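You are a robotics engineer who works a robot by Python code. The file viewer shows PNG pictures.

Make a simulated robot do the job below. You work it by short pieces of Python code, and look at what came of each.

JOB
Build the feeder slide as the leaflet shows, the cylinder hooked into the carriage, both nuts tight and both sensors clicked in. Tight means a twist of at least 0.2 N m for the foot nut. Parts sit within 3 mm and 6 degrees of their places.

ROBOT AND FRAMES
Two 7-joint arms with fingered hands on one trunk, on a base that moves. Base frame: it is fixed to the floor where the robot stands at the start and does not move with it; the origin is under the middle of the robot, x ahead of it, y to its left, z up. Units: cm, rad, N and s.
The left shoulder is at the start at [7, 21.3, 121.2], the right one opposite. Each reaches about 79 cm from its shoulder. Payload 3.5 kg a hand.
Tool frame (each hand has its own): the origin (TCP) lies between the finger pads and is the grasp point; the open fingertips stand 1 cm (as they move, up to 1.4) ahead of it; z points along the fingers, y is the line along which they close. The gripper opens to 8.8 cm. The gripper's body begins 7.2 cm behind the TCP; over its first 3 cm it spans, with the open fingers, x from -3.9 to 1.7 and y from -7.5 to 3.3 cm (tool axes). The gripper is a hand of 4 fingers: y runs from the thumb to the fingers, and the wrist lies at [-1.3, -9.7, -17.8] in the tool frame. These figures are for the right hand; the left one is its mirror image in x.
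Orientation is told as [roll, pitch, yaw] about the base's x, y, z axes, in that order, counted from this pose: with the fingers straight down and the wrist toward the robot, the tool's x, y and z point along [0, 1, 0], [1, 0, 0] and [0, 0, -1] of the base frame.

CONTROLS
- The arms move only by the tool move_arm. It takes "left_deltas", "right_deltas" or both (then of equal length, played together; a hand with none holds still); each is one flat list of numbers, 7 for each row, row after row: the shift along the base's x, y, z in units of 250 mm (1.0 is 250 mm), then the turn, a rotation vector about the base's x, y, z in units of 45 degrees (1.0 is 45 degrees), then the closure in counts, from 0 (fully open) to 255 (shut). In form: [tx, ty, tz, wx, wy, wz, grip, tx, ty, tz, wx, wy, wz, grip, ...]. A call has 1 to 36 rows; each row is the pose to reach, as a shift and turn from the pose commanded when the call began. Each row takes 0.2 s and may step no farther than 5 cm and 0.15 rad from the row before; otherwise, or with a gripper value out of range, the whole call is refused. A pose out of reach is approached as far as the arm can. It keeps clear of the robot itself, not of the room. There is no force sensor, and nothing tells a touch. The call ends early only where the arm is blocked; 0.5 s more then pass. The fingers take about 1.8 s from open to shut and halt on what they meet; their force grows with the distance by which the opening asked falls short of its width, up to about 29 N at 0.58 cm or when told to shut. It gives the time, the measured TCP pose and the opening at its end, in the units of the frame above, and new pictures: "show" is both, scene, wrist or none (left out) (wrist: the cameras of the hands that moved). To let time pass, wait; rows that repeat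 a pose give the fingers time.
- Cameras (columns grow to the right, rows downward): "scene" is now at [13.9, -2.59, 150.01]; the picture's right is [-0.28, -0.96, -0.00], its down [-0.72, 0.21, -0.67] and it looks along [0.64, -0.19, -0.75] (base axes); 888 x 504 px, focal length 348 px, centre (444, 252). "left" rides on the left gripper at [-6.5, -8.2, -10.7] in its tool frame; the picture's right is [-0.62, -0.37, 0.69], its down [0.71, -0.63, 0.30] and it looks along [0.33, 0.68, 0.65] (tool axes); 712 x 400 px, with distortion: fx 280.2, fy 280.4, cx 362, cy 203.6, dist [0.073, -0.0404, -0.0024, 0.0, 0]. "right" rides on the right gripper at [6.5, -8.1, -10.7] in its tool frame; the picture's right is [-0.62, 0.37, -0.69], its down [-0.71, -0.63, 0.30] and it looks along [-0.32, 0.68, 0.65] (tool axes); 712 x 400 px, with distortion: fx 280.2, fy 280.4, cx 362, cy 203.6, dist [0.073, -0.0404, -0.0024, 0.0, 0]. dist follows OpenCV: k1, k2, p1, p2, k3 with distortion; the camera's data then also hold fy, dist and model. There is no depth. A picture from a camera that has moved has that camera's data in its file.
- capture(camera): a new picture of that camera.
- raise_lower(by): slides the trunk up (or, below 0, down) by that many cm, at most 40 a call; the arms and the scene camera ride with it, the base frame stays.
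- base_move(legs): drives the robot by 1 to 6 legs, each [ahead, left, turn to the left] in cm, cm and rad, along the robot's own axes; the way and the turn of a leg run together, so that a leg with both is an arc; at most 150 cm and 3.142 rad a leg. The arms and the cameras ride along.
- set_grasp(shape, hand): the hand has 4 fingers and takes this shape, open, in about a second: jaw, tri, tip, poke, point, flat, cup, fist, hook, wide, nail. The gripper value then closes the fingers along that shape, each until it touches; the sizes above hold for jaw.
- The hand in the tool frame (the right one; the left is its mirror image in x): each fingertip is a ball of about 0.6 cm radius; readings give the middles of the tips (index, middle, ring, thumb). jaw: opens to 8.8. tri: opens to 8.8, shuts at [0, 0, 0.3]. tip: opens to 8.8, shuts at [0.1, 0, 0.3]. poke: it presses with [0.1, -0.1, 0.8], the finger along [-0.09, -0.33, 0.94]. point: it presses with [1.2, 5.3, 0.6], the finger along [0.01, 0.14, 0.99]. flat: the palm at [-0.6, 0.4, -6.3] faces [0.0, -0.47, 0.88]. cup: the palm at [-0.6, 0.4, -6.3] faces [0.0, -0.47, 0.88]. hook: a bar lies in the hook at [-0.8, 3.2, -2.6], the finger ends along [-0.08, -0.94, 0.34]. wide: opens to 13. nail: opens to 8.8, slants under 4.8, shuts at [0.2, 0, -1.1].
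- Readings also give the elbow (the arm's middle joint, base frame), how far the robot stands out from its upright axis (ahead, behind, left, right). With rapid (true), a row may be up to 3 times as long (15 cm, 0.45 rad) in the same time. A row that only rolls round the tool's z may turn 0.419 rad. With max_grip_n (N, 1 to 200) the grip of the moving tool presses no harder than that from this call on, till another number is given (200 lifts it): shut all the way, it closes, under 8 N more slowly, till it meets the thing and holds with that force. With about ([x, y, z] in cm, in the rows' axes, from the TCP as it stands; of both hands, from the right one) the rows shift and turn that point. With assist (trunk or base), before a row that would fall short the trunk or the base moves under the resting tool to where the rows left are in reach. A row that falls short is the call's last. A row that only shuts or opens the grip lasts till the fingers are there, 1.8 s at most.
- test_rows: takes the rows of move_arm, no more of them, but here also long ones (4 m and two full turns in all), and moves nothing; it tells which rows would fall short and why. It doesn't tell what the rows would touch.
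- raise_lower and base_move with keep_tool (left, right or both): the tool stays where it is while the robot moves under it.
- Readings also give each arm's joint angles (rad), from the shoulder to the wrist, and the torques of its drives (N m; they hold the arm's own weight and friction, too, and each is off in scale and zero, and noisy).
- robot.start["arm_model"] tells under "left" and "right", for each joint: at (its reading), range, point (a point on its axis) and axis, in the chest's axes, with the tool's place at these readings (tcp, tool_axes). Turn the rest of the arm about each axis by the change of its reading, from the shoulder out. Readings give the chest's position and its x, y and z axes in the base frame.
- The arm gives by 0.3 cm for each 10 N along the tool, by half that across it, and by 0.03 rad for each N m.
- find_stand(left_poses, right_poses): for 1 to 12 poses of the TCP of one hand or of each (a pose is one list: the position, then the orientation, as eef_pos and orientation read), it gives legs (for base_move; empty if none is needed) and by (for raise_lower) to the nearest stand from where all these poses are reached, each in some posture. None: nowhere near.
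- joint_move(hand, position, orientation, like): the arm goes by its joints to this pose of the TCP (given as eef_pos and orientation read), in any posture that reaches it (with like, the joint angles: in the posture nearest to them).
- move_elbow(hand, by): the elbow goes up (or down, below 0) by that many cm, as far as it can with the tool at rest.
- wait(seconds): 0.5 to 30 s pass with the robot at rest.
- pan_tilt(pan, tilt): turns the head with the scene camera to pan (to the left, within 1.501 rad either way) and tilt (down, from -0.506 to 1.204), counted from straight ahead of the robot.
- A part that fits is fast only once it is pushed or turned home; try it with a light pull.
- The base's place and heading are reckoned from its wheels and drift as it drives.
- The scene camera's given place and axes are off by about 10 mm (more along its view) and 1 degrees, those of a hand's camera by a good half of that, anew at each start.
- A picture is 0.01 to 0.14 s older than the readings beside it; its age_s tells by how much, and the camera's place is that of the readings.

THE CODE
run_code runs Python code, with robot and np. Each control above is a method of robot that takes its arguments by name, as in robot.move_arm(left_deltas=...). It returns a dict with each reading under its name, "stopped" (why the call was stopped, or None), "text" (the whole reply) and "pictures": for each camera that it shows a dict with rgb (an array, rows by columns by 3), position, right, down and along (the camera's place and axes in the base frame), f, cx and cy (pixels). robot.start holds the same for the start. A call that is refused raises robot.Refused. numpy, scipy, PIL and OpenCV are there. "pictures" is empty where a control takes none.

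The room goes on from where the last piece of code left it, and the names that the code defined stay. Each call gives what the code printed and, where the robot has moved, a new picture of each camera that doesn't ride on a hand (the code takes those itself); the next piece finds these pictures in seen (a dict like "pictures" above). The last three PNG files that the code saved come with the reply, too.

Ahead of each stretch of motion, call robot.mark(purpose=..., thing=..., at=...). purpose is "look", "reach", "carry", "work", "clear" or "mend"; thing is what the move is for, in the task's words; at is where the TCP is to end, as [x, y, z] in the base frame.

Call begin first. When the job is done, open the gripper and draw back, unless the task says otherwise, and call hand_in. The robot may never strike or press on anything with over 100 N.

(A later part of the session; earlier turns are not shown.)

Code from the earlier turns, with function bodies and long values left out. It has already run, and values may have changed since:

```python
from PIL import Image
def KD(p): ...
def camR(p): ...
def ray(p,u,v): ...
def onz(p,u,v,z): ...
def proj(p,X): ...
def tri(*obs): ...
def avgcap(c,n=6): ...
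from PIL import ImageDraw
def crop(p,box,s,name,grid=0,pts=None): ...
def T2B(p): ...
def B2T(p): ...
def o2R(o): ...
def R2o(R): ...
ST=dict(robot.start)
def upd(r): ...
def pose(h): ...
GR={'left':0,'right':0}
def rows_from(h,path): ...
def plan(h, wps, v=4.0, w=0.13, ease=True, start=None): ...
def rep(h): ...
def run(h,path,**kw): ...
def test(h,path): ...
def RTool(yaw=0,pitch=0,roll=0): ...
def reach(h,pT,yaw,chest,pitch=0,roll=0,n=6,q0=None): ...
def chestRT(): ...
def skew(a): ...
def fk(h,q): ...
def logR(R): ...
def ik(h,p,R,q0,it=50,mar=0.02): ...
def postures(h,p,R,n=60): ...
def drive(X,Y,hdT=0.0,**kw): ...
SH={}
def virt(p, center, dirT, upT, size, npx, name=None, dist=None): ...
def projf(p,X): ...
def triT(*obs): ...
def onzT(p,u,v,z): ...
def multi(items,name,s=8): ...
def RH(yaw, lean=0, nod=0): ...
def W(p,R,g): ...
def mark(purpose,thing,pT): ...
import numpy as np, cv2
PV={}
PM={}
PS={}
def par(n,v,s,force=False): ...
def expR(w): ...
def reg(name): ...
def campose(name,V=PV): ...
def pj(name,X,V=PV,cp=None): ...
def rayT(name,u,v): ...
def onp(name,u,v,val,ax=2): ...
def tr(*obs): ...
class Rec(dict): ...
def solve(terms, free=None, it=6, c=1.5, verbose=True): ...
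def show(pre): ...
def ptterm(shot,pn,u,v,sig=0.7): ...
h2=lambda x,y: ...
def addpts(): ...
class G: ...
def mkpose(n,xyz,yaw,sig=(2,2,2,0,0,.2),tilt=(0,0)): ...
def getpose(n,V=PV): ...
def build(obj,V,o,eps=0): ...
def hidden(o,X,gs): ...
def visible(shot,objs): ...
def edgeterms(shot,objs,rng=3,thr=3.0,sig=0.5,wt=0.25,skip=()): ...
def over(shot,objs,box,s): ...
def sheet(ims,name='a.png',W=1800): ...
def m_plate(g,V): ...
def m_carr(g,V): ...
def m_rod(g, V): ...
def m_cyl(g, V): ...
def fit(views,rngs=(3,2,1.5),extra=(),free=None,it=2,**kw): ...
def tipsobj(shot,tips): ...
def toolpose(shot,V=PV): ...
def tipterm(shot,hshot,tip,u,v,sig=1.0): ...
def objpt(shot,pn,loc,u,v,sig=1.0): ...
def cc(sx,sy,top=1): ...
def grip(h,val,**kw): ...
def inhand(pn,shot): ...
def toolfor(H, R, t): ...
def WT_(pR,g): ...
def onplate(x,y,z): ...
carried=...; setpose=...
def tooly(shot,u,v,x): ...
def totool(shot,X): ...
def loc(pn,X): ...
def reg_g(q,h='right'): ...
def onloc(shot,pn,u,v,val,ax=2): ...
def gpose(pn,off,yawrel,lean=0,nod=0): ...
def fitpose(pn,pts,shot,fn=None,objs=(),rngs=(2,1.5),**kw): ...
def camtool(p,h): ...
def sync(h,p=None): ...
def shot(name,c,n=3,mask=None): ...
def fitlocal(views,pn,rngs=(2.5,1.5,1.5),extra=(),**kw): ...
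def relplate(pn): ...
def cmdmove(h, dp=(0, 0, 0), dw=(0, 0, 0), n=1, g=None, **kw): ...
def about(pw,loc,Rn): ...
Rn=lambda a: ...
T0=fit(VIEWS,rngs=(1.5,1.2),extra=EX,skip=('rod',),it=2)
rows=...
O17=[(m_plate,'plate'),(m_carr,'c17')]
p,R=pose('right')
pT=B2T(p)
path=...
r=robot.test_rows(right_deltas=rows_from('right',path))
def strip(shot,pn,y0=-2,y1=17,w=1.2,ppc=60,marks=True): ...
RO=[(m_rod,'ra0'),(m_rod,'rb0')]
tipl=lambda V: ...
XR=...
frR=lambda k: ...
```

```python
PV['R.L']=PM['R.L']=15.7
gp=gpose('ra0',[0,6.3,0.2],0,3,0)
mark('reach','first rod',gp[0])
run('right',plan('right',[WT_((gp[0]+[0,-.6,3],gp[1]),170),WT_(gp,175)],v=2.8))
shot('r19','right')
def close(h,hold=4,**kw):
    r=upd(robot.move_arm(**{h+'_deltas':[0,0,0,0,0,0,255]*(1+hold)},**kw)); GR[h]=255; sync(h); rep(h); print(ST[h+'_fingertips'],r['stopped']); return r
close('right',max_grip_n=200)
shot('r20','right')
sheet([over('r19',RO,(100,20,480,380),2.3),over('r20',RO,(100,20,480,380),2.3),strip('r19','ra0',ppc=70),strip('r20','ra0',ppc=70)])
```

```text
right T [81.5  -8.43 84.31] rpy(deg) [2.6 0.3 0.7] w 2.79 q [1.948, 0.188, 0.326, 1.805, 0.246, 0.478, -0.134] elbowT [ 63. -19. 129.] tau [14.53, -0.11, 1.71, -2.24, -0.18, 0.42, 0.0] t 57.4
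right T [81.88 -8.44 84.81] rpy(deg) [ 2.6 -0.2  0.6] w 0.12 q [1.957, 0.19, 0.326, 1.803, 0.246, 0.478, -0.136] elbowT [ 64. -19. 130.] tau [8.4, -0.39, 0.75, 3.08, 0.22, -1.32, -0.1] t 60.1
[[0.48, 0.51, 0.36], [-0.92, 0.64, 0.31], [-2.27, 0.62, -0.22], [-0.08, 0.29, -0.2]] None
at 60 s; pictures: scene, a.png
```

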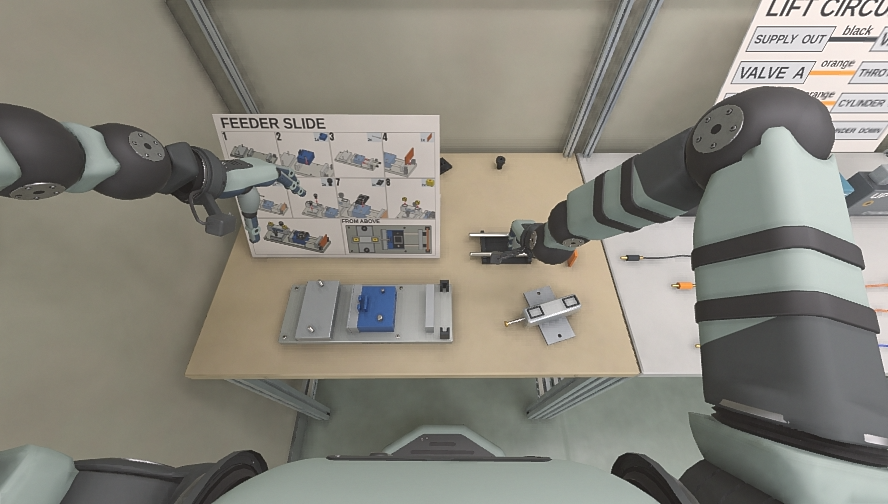

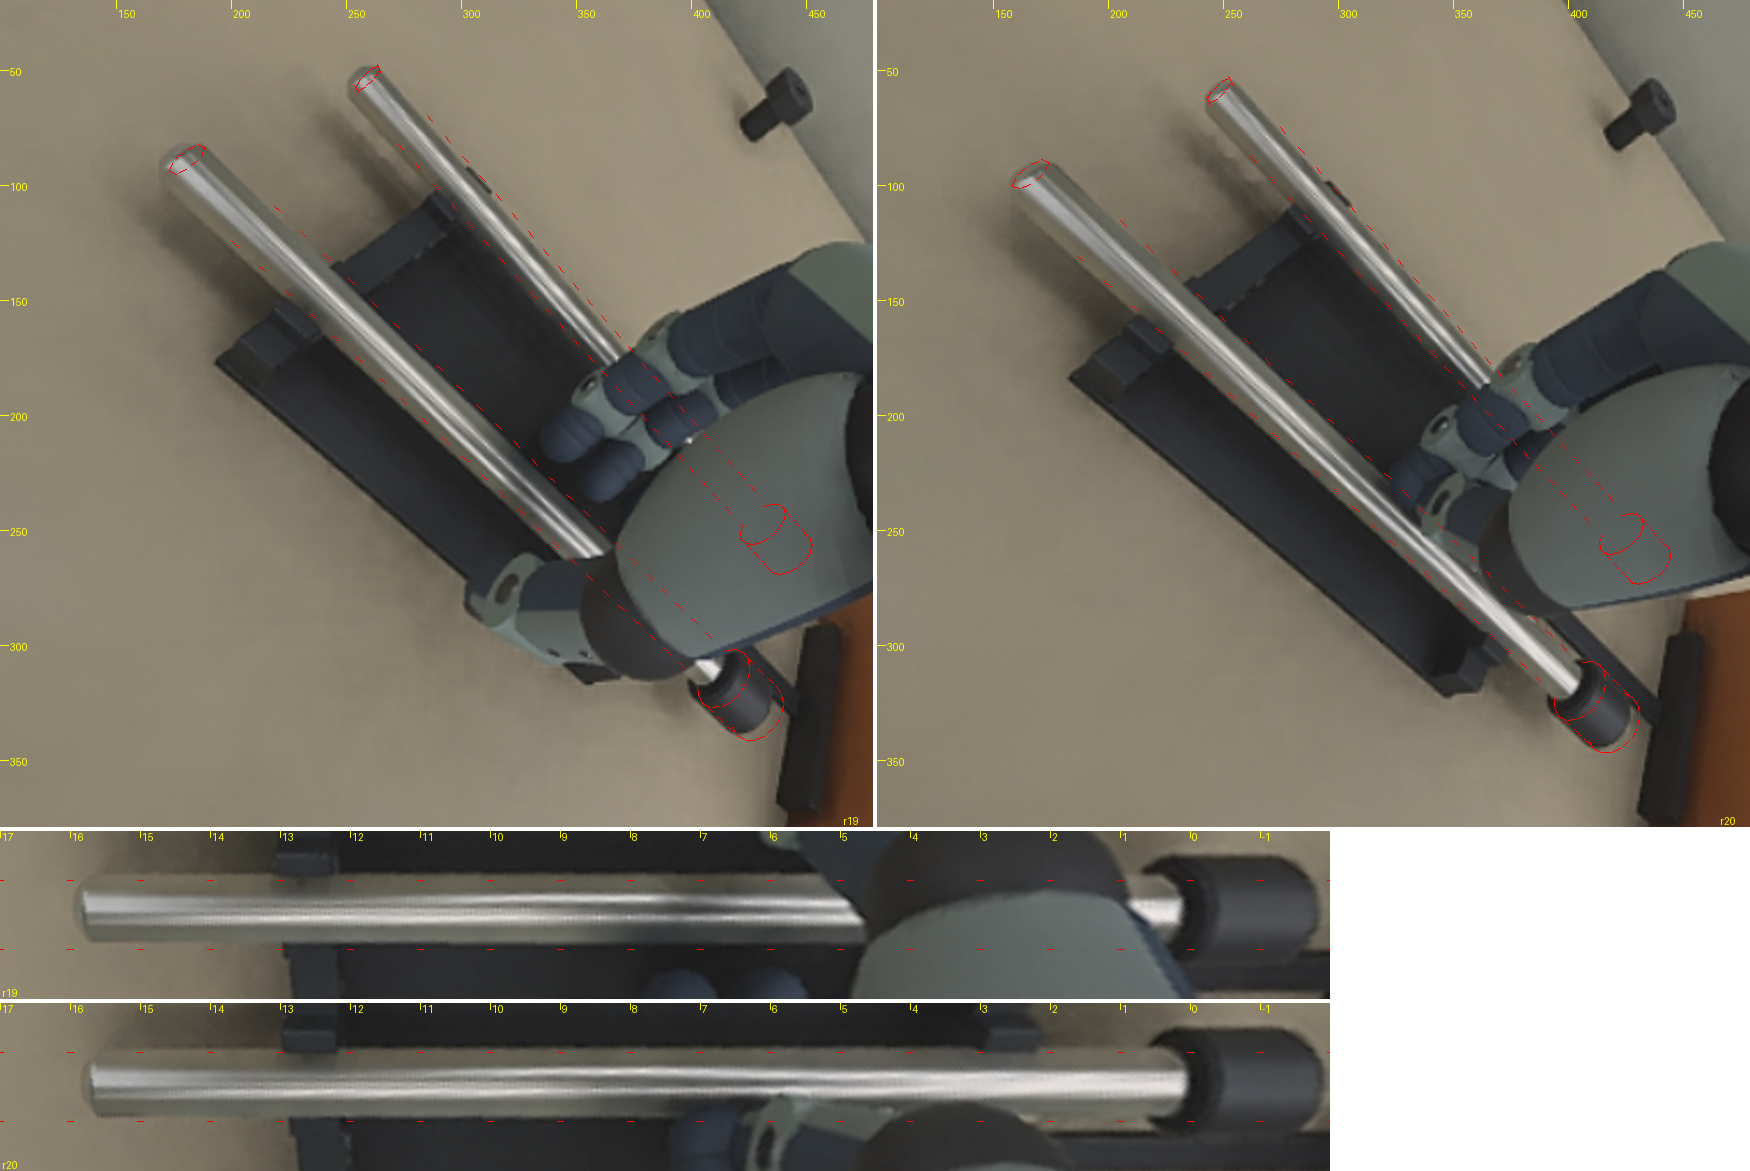

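```python
SH['r19']['mask']=[[(330,205),(385,148),(445,122),(470,120),(712,185),(712,400),(590,400),(485,285),(400,312),(380,320),(335,314),(297,292),(300,268),(325,256),(360,256),(370,240),(352,240),(332,222)]]
SH['r20']['mask']=[[(320,225),(385,148),(445,122),(470,120),(712,185),(712,400),(590,400),(485,285),(385,292),(358,275),(330,245)]]
frR=lambda k:k.split('.')[0] in('ra0','rb0','R','r18','r19','r20')
fit({s:RO for s in('r18','r2','r1','s1','l1','r19','r20')},rngs=(2.5,2,1.2,1),extra=XR,free=frR)
show('ra0'); show('rb0'); show('R.'); show('r19'); show('r20'); print(toolpose('r19')[1])
sheet([strip(s,'ra0',ppc=70) for s in('r18','r19','r20','s1')])
```

```text
n 784 median|r| 0.73 rms 1.94
n 775 median|r| 0.49 rms 1.53
n 689 median|r| 0.35 rms 0.76
n 693 median|r| 0.35 rms 0.77
ra0.x=81.74(0.03) ra0.y=-14.70(0.02) ra0.z=84.03(0.04) ra0.rx=0.0062(0.0055) ra0.ry=0.0000(0.0000) ra0.a=0.0123(0.0033)
rb0.x=86.90(0.05) rb0.y=-14.63(0.02) rb0.z=84.07(0.07) rb0.rx=-0.0010(0.0059) rb0.ry=0.0000(0.0000) rb0.a=0.0091(0.0048)
R.r=0.4925(0.0041) R.L=15.60(0.06) R.hr=0.78(0.01) R.hl=1.44(0.02)
r19.t0=0.04(0.02) r19.r0=0.0004(0.0014) r19.t1=-0.01(0.04) r19.r1=-0.0004(0.0015) r19.t2=0.05(0.03) r19.r2=-0.0005(0.0013)
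r20.t0=0.04(0.02) r20.r0=-0.0004(0.0014) r20.t1=-0.02(0.03) r20.r1=0.0002(0.0015) r20.t2=0.02(0.03) r20.r2=0.0003(0.0013)
[81.50547015 -8.29481021 84.45563802]
at 60 s; pictures: a.png
```

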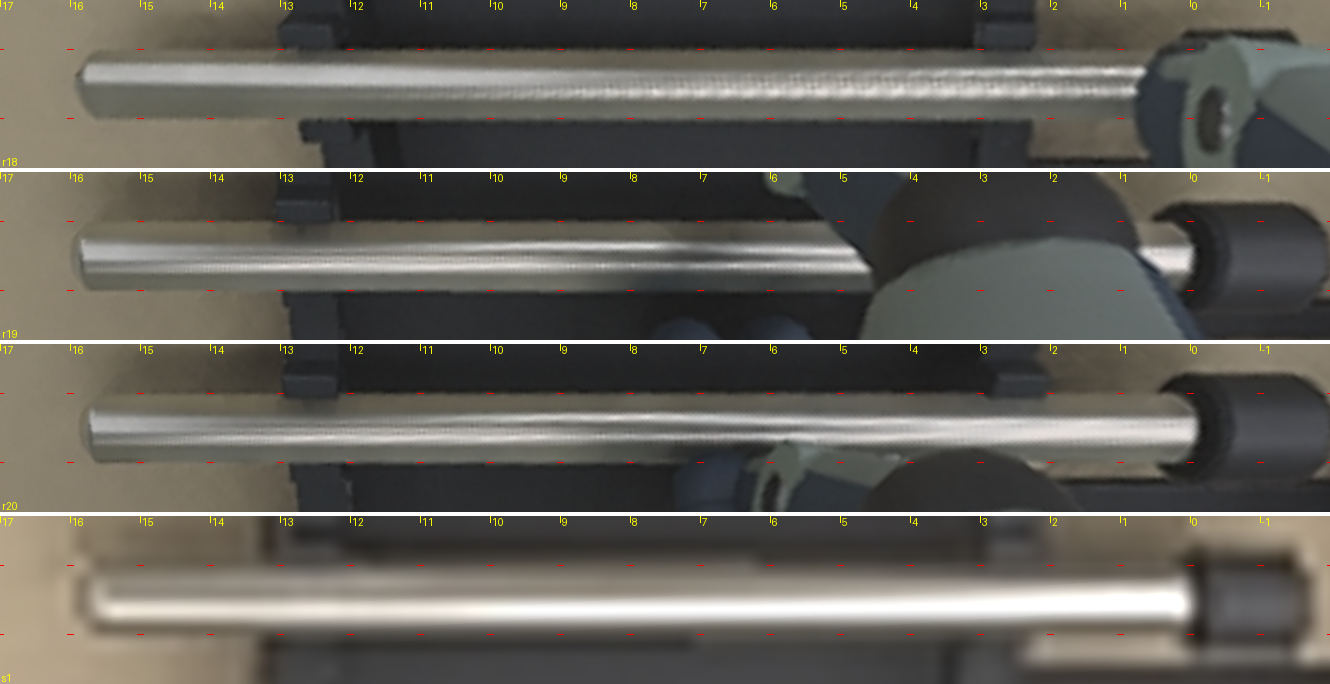

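```python
gp=gpose('ra0',[0,6.3,-0.35],0,3,0)
mark('mend','first rod',gp[0])
rows=list(T2B([0,0,1.0])/25)+[0,0,0,255]+list(T2B([0,0,1.0])/25)+[0,0,0,175]
upd(robot.move_arm(right_deltas=[float(x) for x in rows])); GR['right']=175; sync('right'); rep('right'); print(ST['right_fingertips'])
run('right',plan('right',[WT_(gp,175)],v=1.5))
shot('r21','right',mask=SH['r19']['mask']); print(toolpose('r21')[1],gp[0])
close('right',hold=3,max_grip_n=15)
shot('r22','right')
sheet([over('r21',RO,(100,20,480,380),2.3),over('r22',RO,(100,20,480,380),2.3),strip('r22','ra0',ppc=70)])
```

```text
right T [81.4  -8.48 85.4 ] rpy(deg) [2.7 0.3 0.7] w 2.62 q [1.974, 0.209, 0.344, 1.824, 0.267, 0.469, -0.141] elbowT [ 63. -19. 130.] tau [14.49, 0.03, 2.14, -2.33, -0.11, 0.54, 0.04] t 61.5
[[0.62, 2.07, 0.43], [-0.89, 2.06, 0.31], [-2.29, 2.02, -0.04], [0.09, -2.04, 0.36]]
right T [81.78 -8.46 83.63] rpy(deg) [ 3.3 -0.1  0.7] w 2.63 q [1.918, 0.202, 0.337, 1.782, 0.237, 0.49, -0.155] elbowT [ 64. -19. 129.] tau [13.92, -0.59, 2.03, -2.47, -0.02, 0.58, 0.08] t 62.6
[81.71649746 -8.32108163 83.81154354] [81.66363796 -8.39415151 83.71995425]
right T [81.72 -8.31 83.78] rpy(deg) [ 3.3 -0.2  0.7] w 0.0 q [1.918, 0.202, 0.337, 1.782, 0.237, 0.492, -0.155] elbowT [ 64. -19. 129.] tau [14.75, -0.45, 1.97, -2.6, -0.12, 0.65, 0.07] t 64.9
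[[0.07, 0.28, 0.31], [-0.89, 0.22, 0.19], [-2.31, -0.1, -0.11], [-0.25, -0.32, -0.03]] None
at 65 s; pictures: scene, a.png
```

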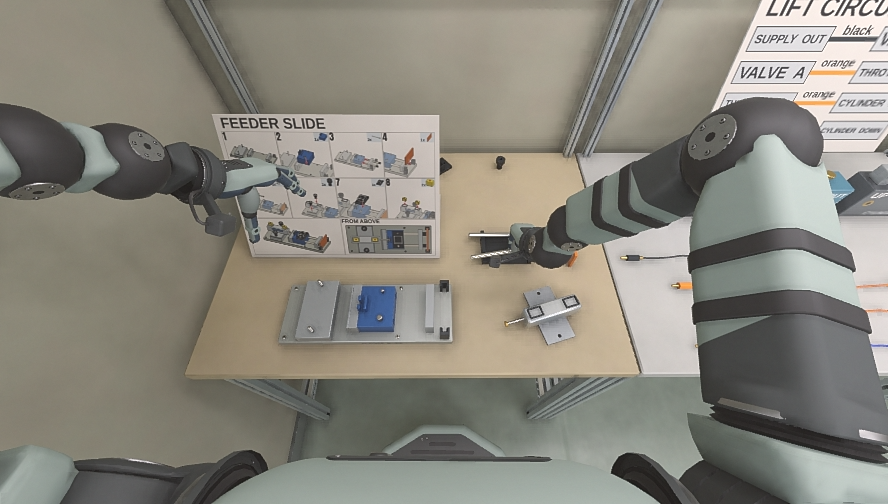

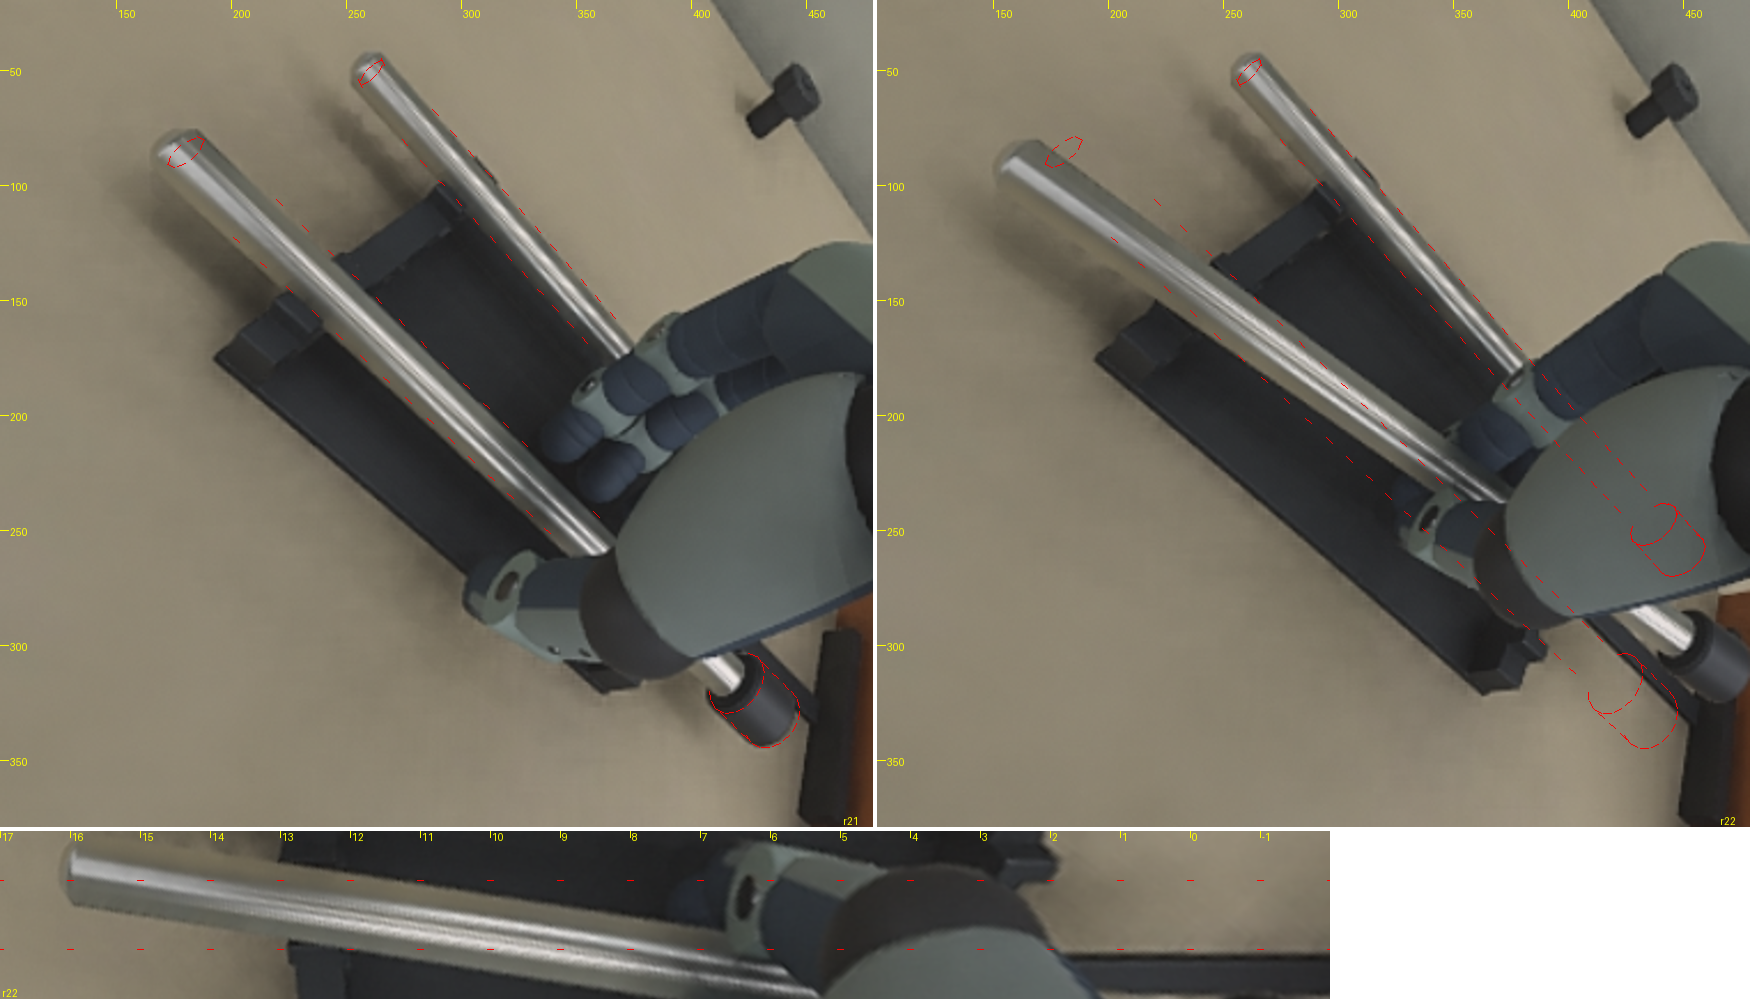

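```python
shot('s22','scene'); shot('l22','left')
sheet([over('r22',[],(140,60,500,350),4),over('s22',RO,(460,220,560,275),10),over('l22',RO,(500,0,620,65),6)])
```

```text
at 65 s; pictures: a.png
```

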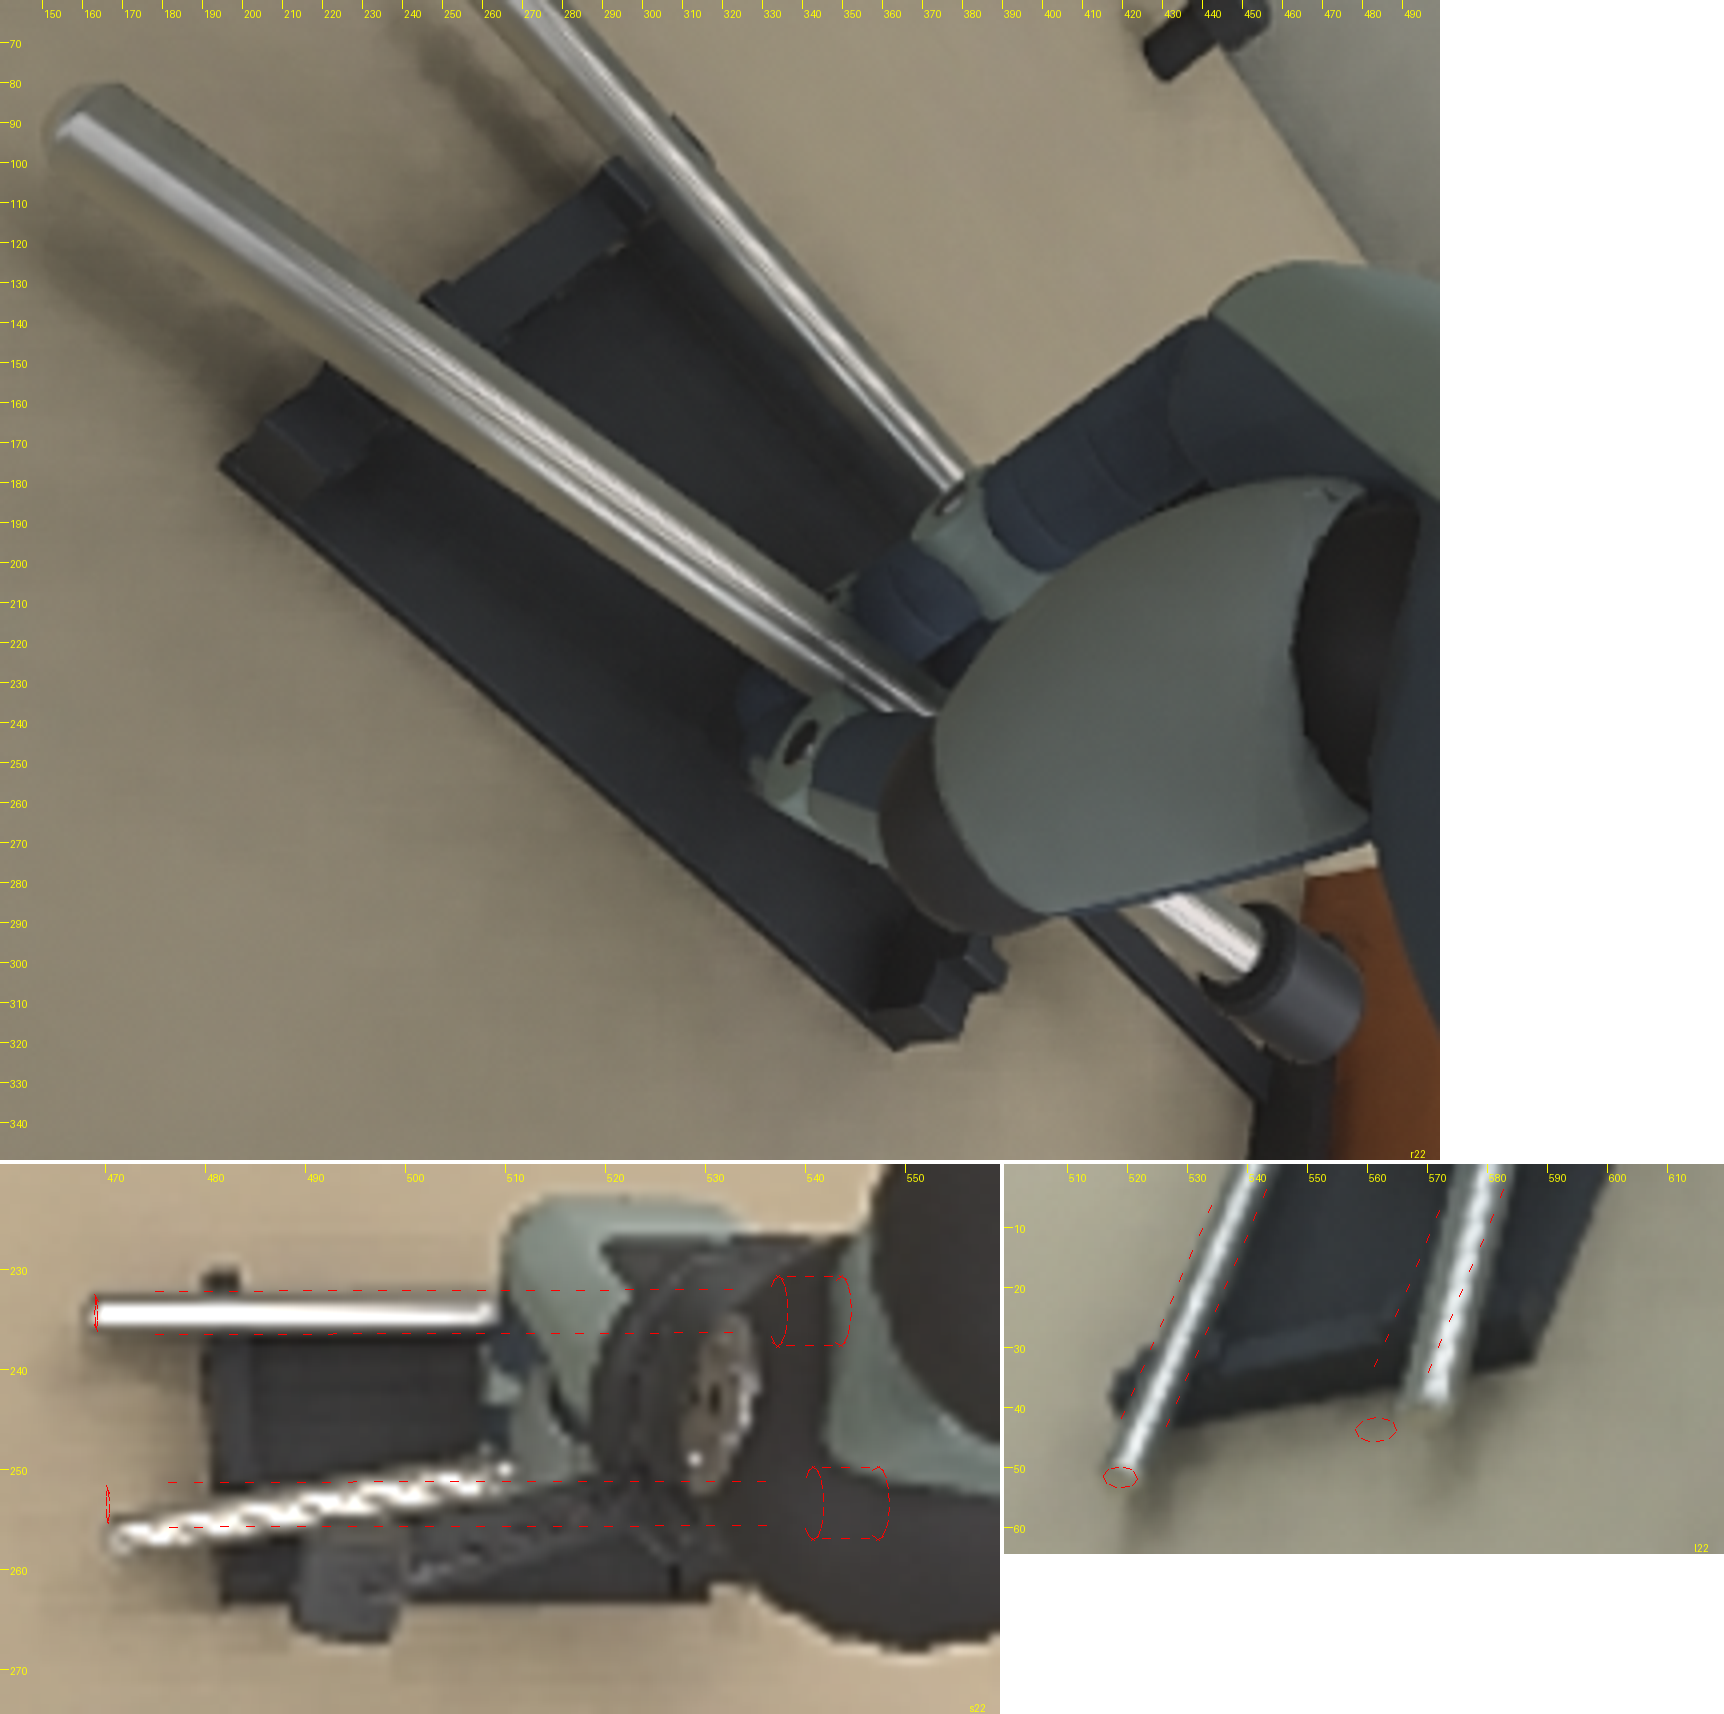

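```python
RM=[[(322,228),(345,202),(385,170),(445,122),(470,120),(712,185),(712,400),(590,400),(480,274),(400,292),(375,296),(325,262)]]
SH['r22']['mask']=RM
R_,t_=getpose('ra0'); setpose('ra22',R_,t_+[.5,0,1],sig=(2,2,2,.3,0,.3))
fitpose('ra22',[('r22',tipl,159,89),('s22',tipl,470.5,257.5),('l22',tipl,571,40),('r22',[0,0,0],451.5,299),('r22',[0,-1.44,0],468,311)],'r22',m_rod,rngs=(2.5,1.5,1.2))
Hr=inhand('ra22','r22'); print('axis in tool',Hr[0][:,1].round(3),'shoulder',Hr[1].round(2),'at x=0',(Hr[1]-Hr[0][:,1]*Hr[1][0]/Hr[0][0,1]).round(2))
R_,t_=getpose('ra22'); print('tip',t_+R_@[0,15.7,0])
sheet([strip(s,'ra22',ppc=70) for s in('r22','s22','l22')])
```

```text
n 62 median|r| 0.39 rms 0.98
n 61 median|r| 0.4 rms 0.98
n 58 median|r| 0.38 rms 0.68
ra22.x=82.51(0.03) ra22.y=-14.53(0.04) ra22.z=85.96(0.04) ra22.rx=-0.0896(0.0068) ra22.ry=-0.0000(0.0000) ra22.a=0.1336(0.0051)
[array([-0.2,  0.4]), array([ 0.2, -0.6]), array([-0. , -0.5]), array([-0.7, -0.4]), array([0.6, 0.4])]
axis in tool [ 0.982 -0.121  0.145] shoulder [-6.1   0.72 -2.53] at x=0 [ 0.   -0.03 -1.63]
tip [80.42581332  0.97166926 84.55608051]
at 65 s; pictures: a.png
```

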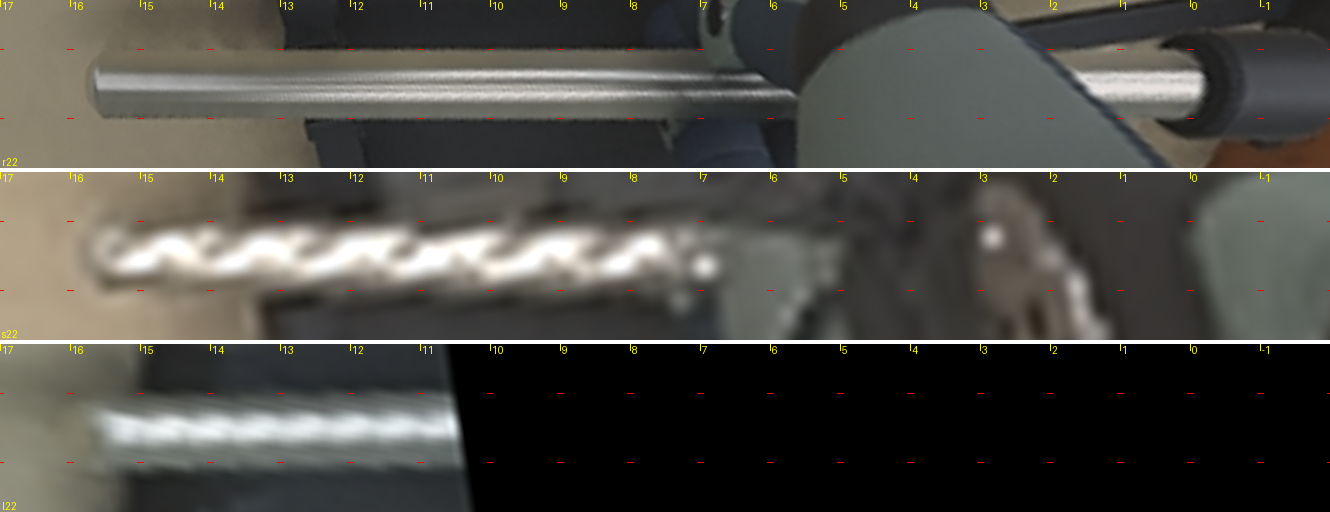

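```python
R_,t_=getpose('ra22'); R0_,t0_=getpose('ra0'); gpt=t_+R_@[0,6.2,0]; tgt=t0_+R0_@[0,6.2,0]
Rt,ot=toolpose('r22'); dR=expR([0,0,PV['ra0.a']-PV['ra22.a']])
o2=np.array([tgt[0],tgt[1],gpt[2]])+dR@(ot-gpt); print(ot,o2)
mark('mend','first rod',o2)
sync('right')
run('right',[WT_(((ot+o2)/2+[0,0,.2],expR([0,0,(PV['ra0.a']-PV['ra22.a'])/2])@Rt),255),WT_((o2+[0,0,.2],dR@Rt),255),WT_((o2,dR@Rt),255)])
shot('r23','right',mask=RM); shot('s23','scene'); shot('l23','left')
carried('ra23',Hr,'r23',sig=(1,1,1,.1,0,.1)); fitlocal({'r23':[(m_rod,'ra23')],'l23':[(m_rod,'ra23')]},'ra23',rngs=(3,2,1.2)); show('ra23')
sheet([over('r23',[(m_rod,'ra23')],(140,20,500,350),2.5),over('s23',RO,(460,220,560,275),8),over('l23',RO,(500,0,620,65),6),strip('r23','ra23',ppc=70)])
```

```text
[81.72219384 -8.3063316  83.78025333] [81.71314366 -8.40181886 83.78025333]
right T [81.77 -8.55 83.68] rpy(deg) [ 3.3  0.1 -6.1] w 0.0 q [1.908, 0.18, 0.384, 1.778, 0.374, 0.504, 0.012] elbowT [ 64. -19. 128.] tau [14.6, -0.9, 2.0, -2.35, -0.04, 0.68, 0.04] t 66.0
n 39 median|r| 1.5 rms 2.67
n 33 median|r| 0.69 rms 1.3
n 28 median|r| 0.49 rms 0.7
ra23.x=81.79(0.20) ra23.y=-14.54(0.31) ra23.z=85.83(0.23) ra23.rx=-0.0478(0.0343) ra23.ry=0.0042(0.0000) ra23.a=0.0438(0.0244)
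at 66 s; pictures: scene, a.png
```

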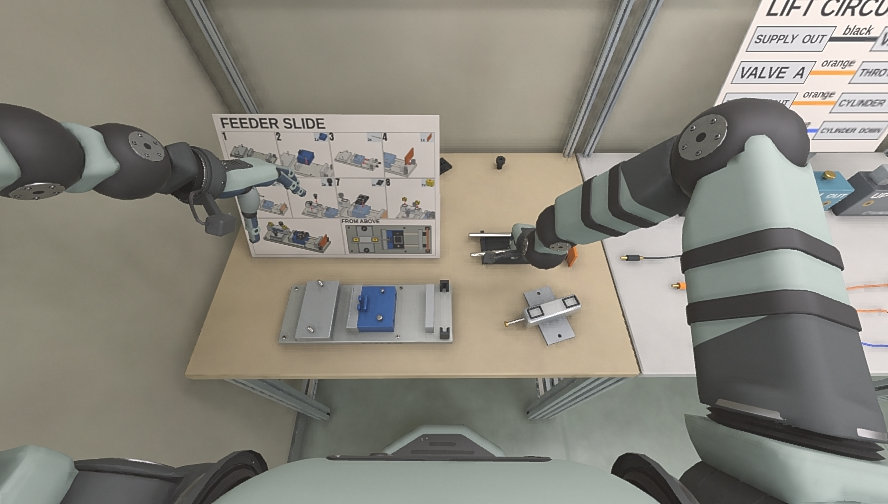

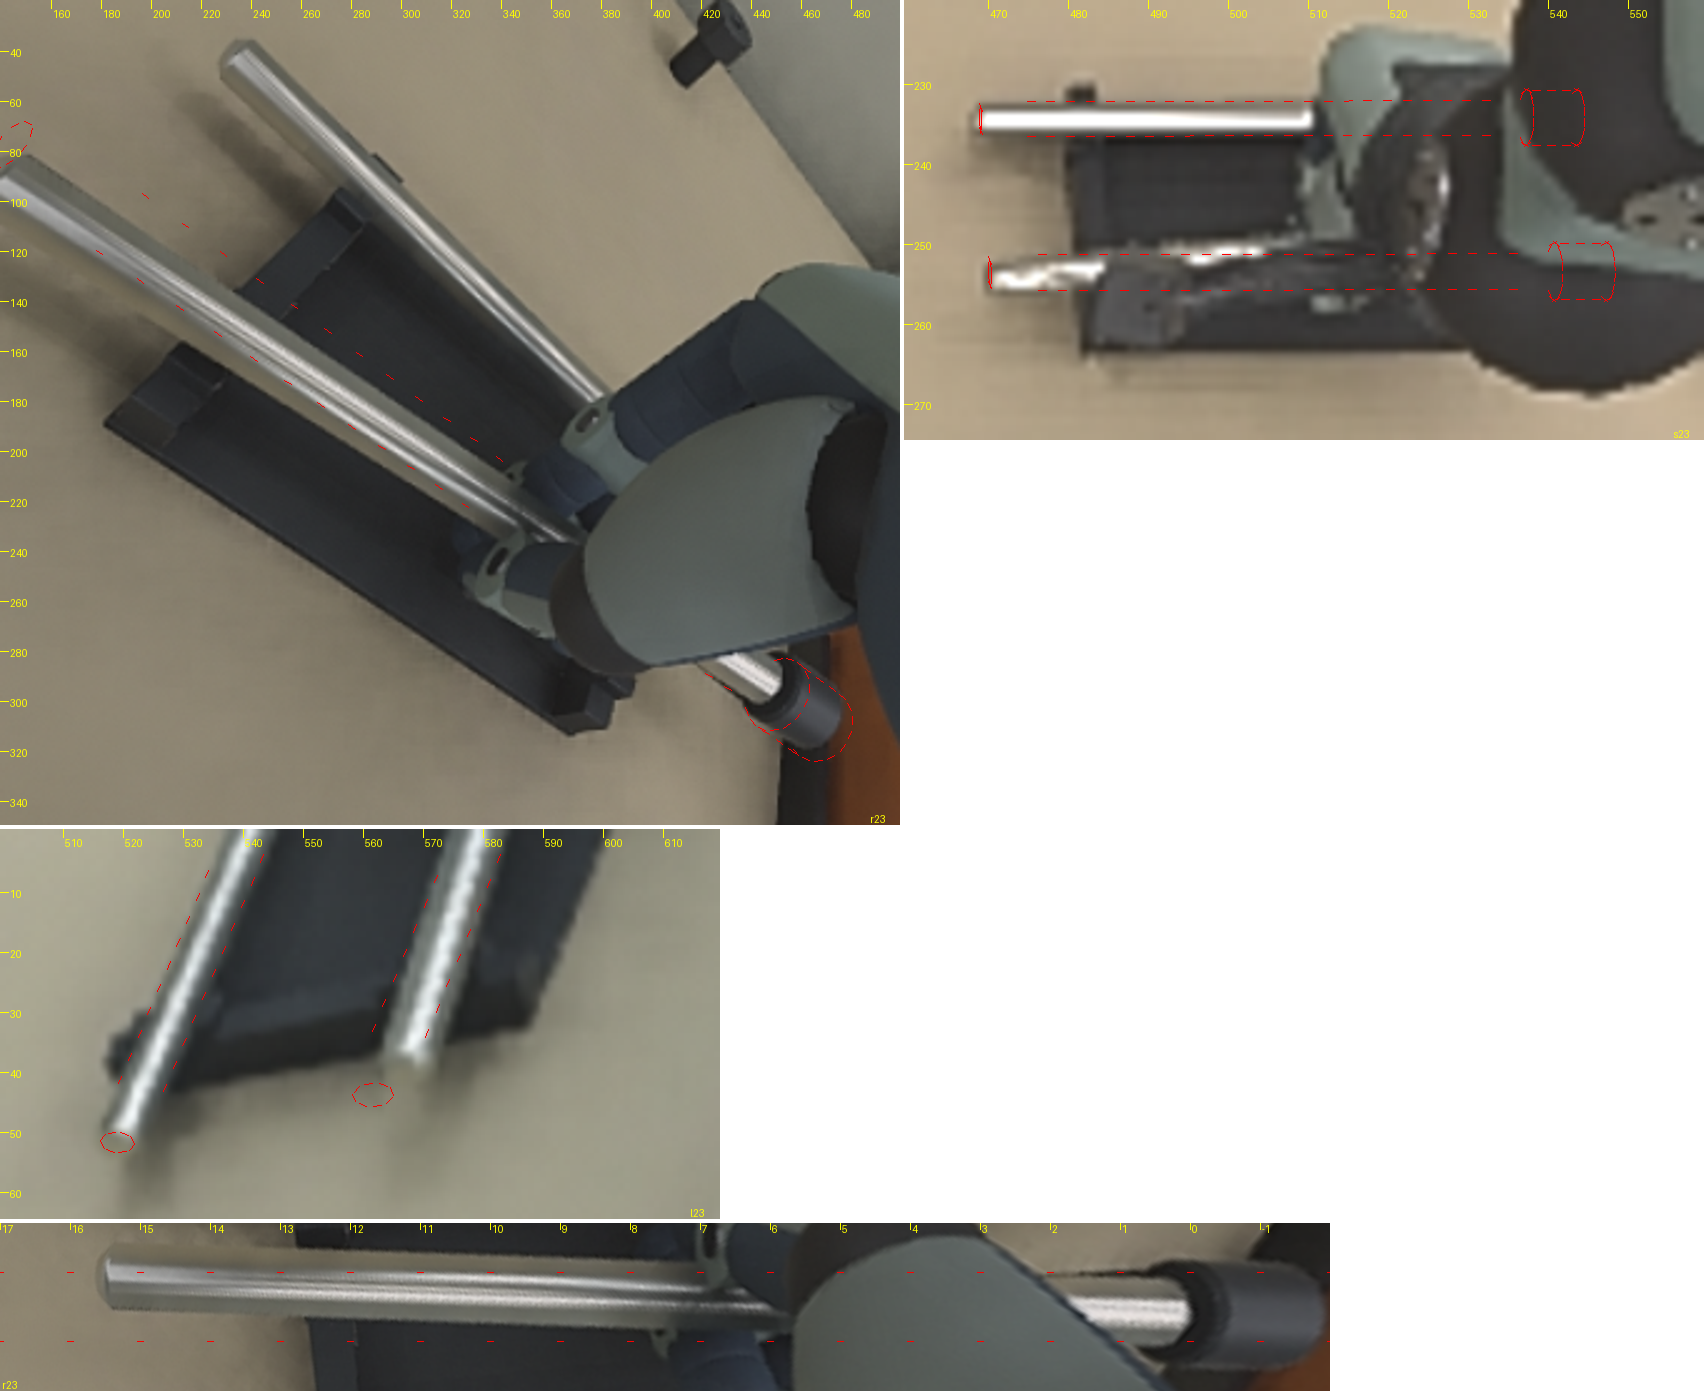

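```python
PM['ra23.rx']=-.09
fitpose('ra23',[('r23',tipl,141,89),('s23',tipl,470,254.3),('l23',tipl,567.5,38.5),('r23',[0,0,0],449,294),('r23',[0,-1.44,0],465,306)],'r23',m_rod,rngs=(2.5,1.5,1.2))
R_,t_=getpose('ra23')
for y in (2.7,6.2,12.6): print(y,loc('ra0',t_+R_@[0,y,0]))
print([onloc('r21','ra0',u,v,12.3,1) for u,v in[(239,160),(233,165),(225,170),(246,134),(250,137)]])
sheet([over('r21',[],(185,110,300,200),7),over('r23',[],(170,110,285,200),7),strip('r23','ra23',ppc=70)])
```

```text
n 56 median|r| 0.52 rms 0.85
n 56 median|r| 0.37 rms 0.81
n 56 median|r| 0.37 rms 0.75
ra23.x=82.07(0.03) ra23.y=-14.67(0.04) ra23.z=85.60(0.03) ra23.rx=-0.0535(0.0068) ra23.ry=0.0042(0.0000) ra23.a=0.0815(0.0049)
[array([-0.5,  2.8]), array([0.8, 0.7]), array([-0.1,  0.4]), array([-0.8, -0.1]), array([-0. , -0.9])]
2.7 [0.14 2.72 1.41]
6.2 [-0.1   6.21  1.2 ]
12.6 [-0.54 12.58  0.82]
[array([-0.32, 12.3 , -0.51]), array([-0.66, 12.3 , -0.59]), array([-1.32, 12.3 , -0.22]), array([-2.32, 12.3 ,  3.56]), array([-1.6 , 12.3 ,  2.71])]
at 66 s; pictures: a.png
```

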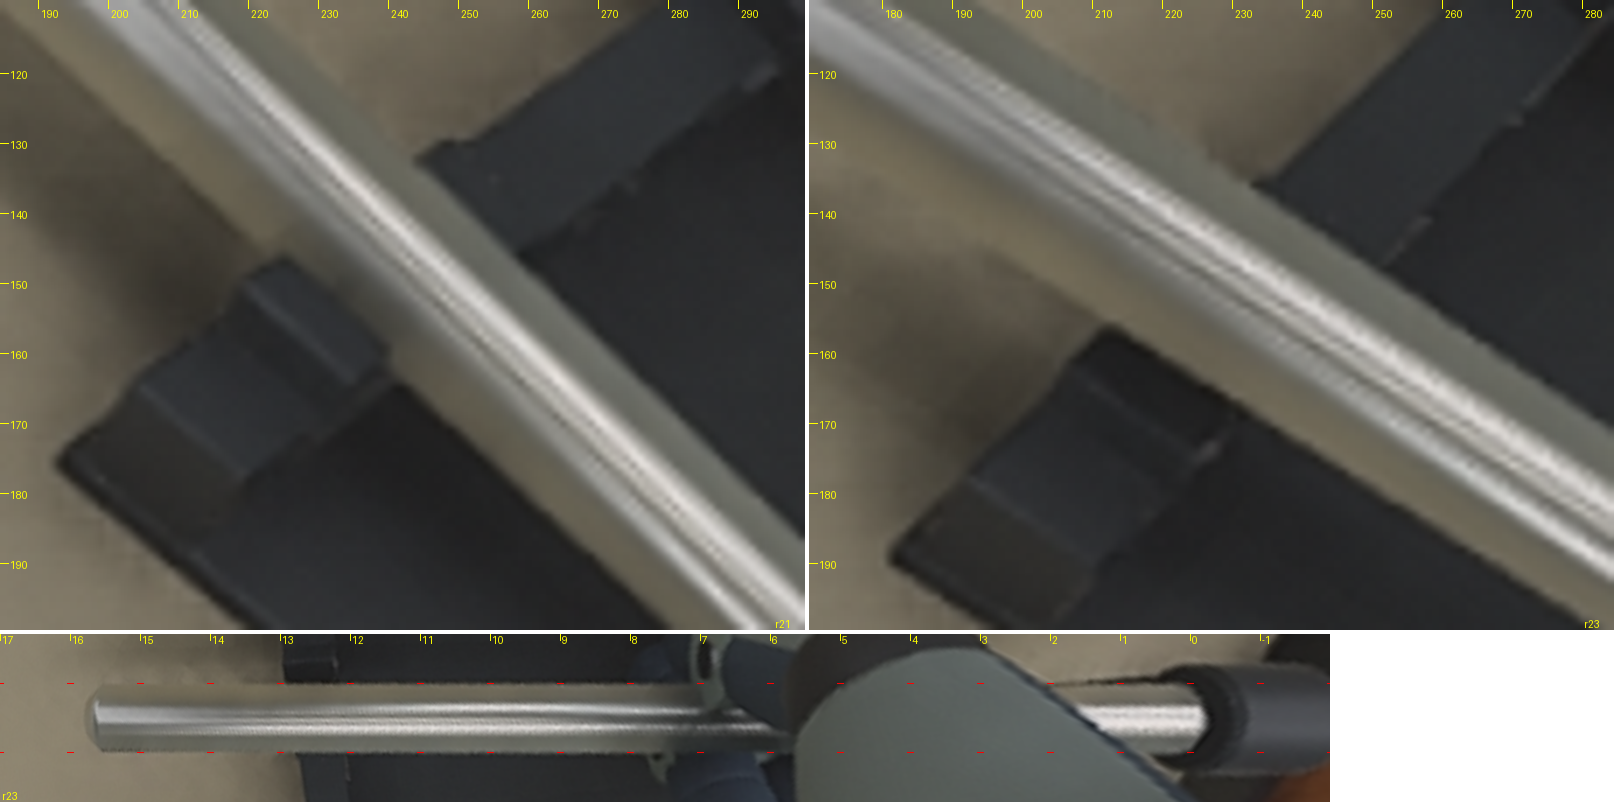

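```python
Hr=inhand('ra23','r23')
cmdmove('right',(0.14,0,-0.1),(0,0,np.radians(-4)),n=2)
shot('r24','right',mask=RM); shot('s24','scene'); shot('l24','left')
carried('ra24',Hr,'r24',sig=(1,1,1,.1,0,.1))
sheet([over('r24',[(m_rod,'ra24')],(100,20,500,350),2.5),over('s24',RO,(460,220,560,275),8),over('l24',RO,(500,0,620,65),6),strip('r24','ra24',ppc=70)])
```

```text
right T [81.95 -8.34 83.56] rpy(deg) [  3.2  -0.2 -10.5] w 0.0 q [1.894, 0.161, 0.414, 1.763, 0.461, 0.508, 0.115] elbowT [ 64. -18. 128.] tau [14.25, -0.59, 2.24, -2.19, 0.15, 0.59, 0.09] t 66.8
at 67 s; pictures: scene, a.png
```

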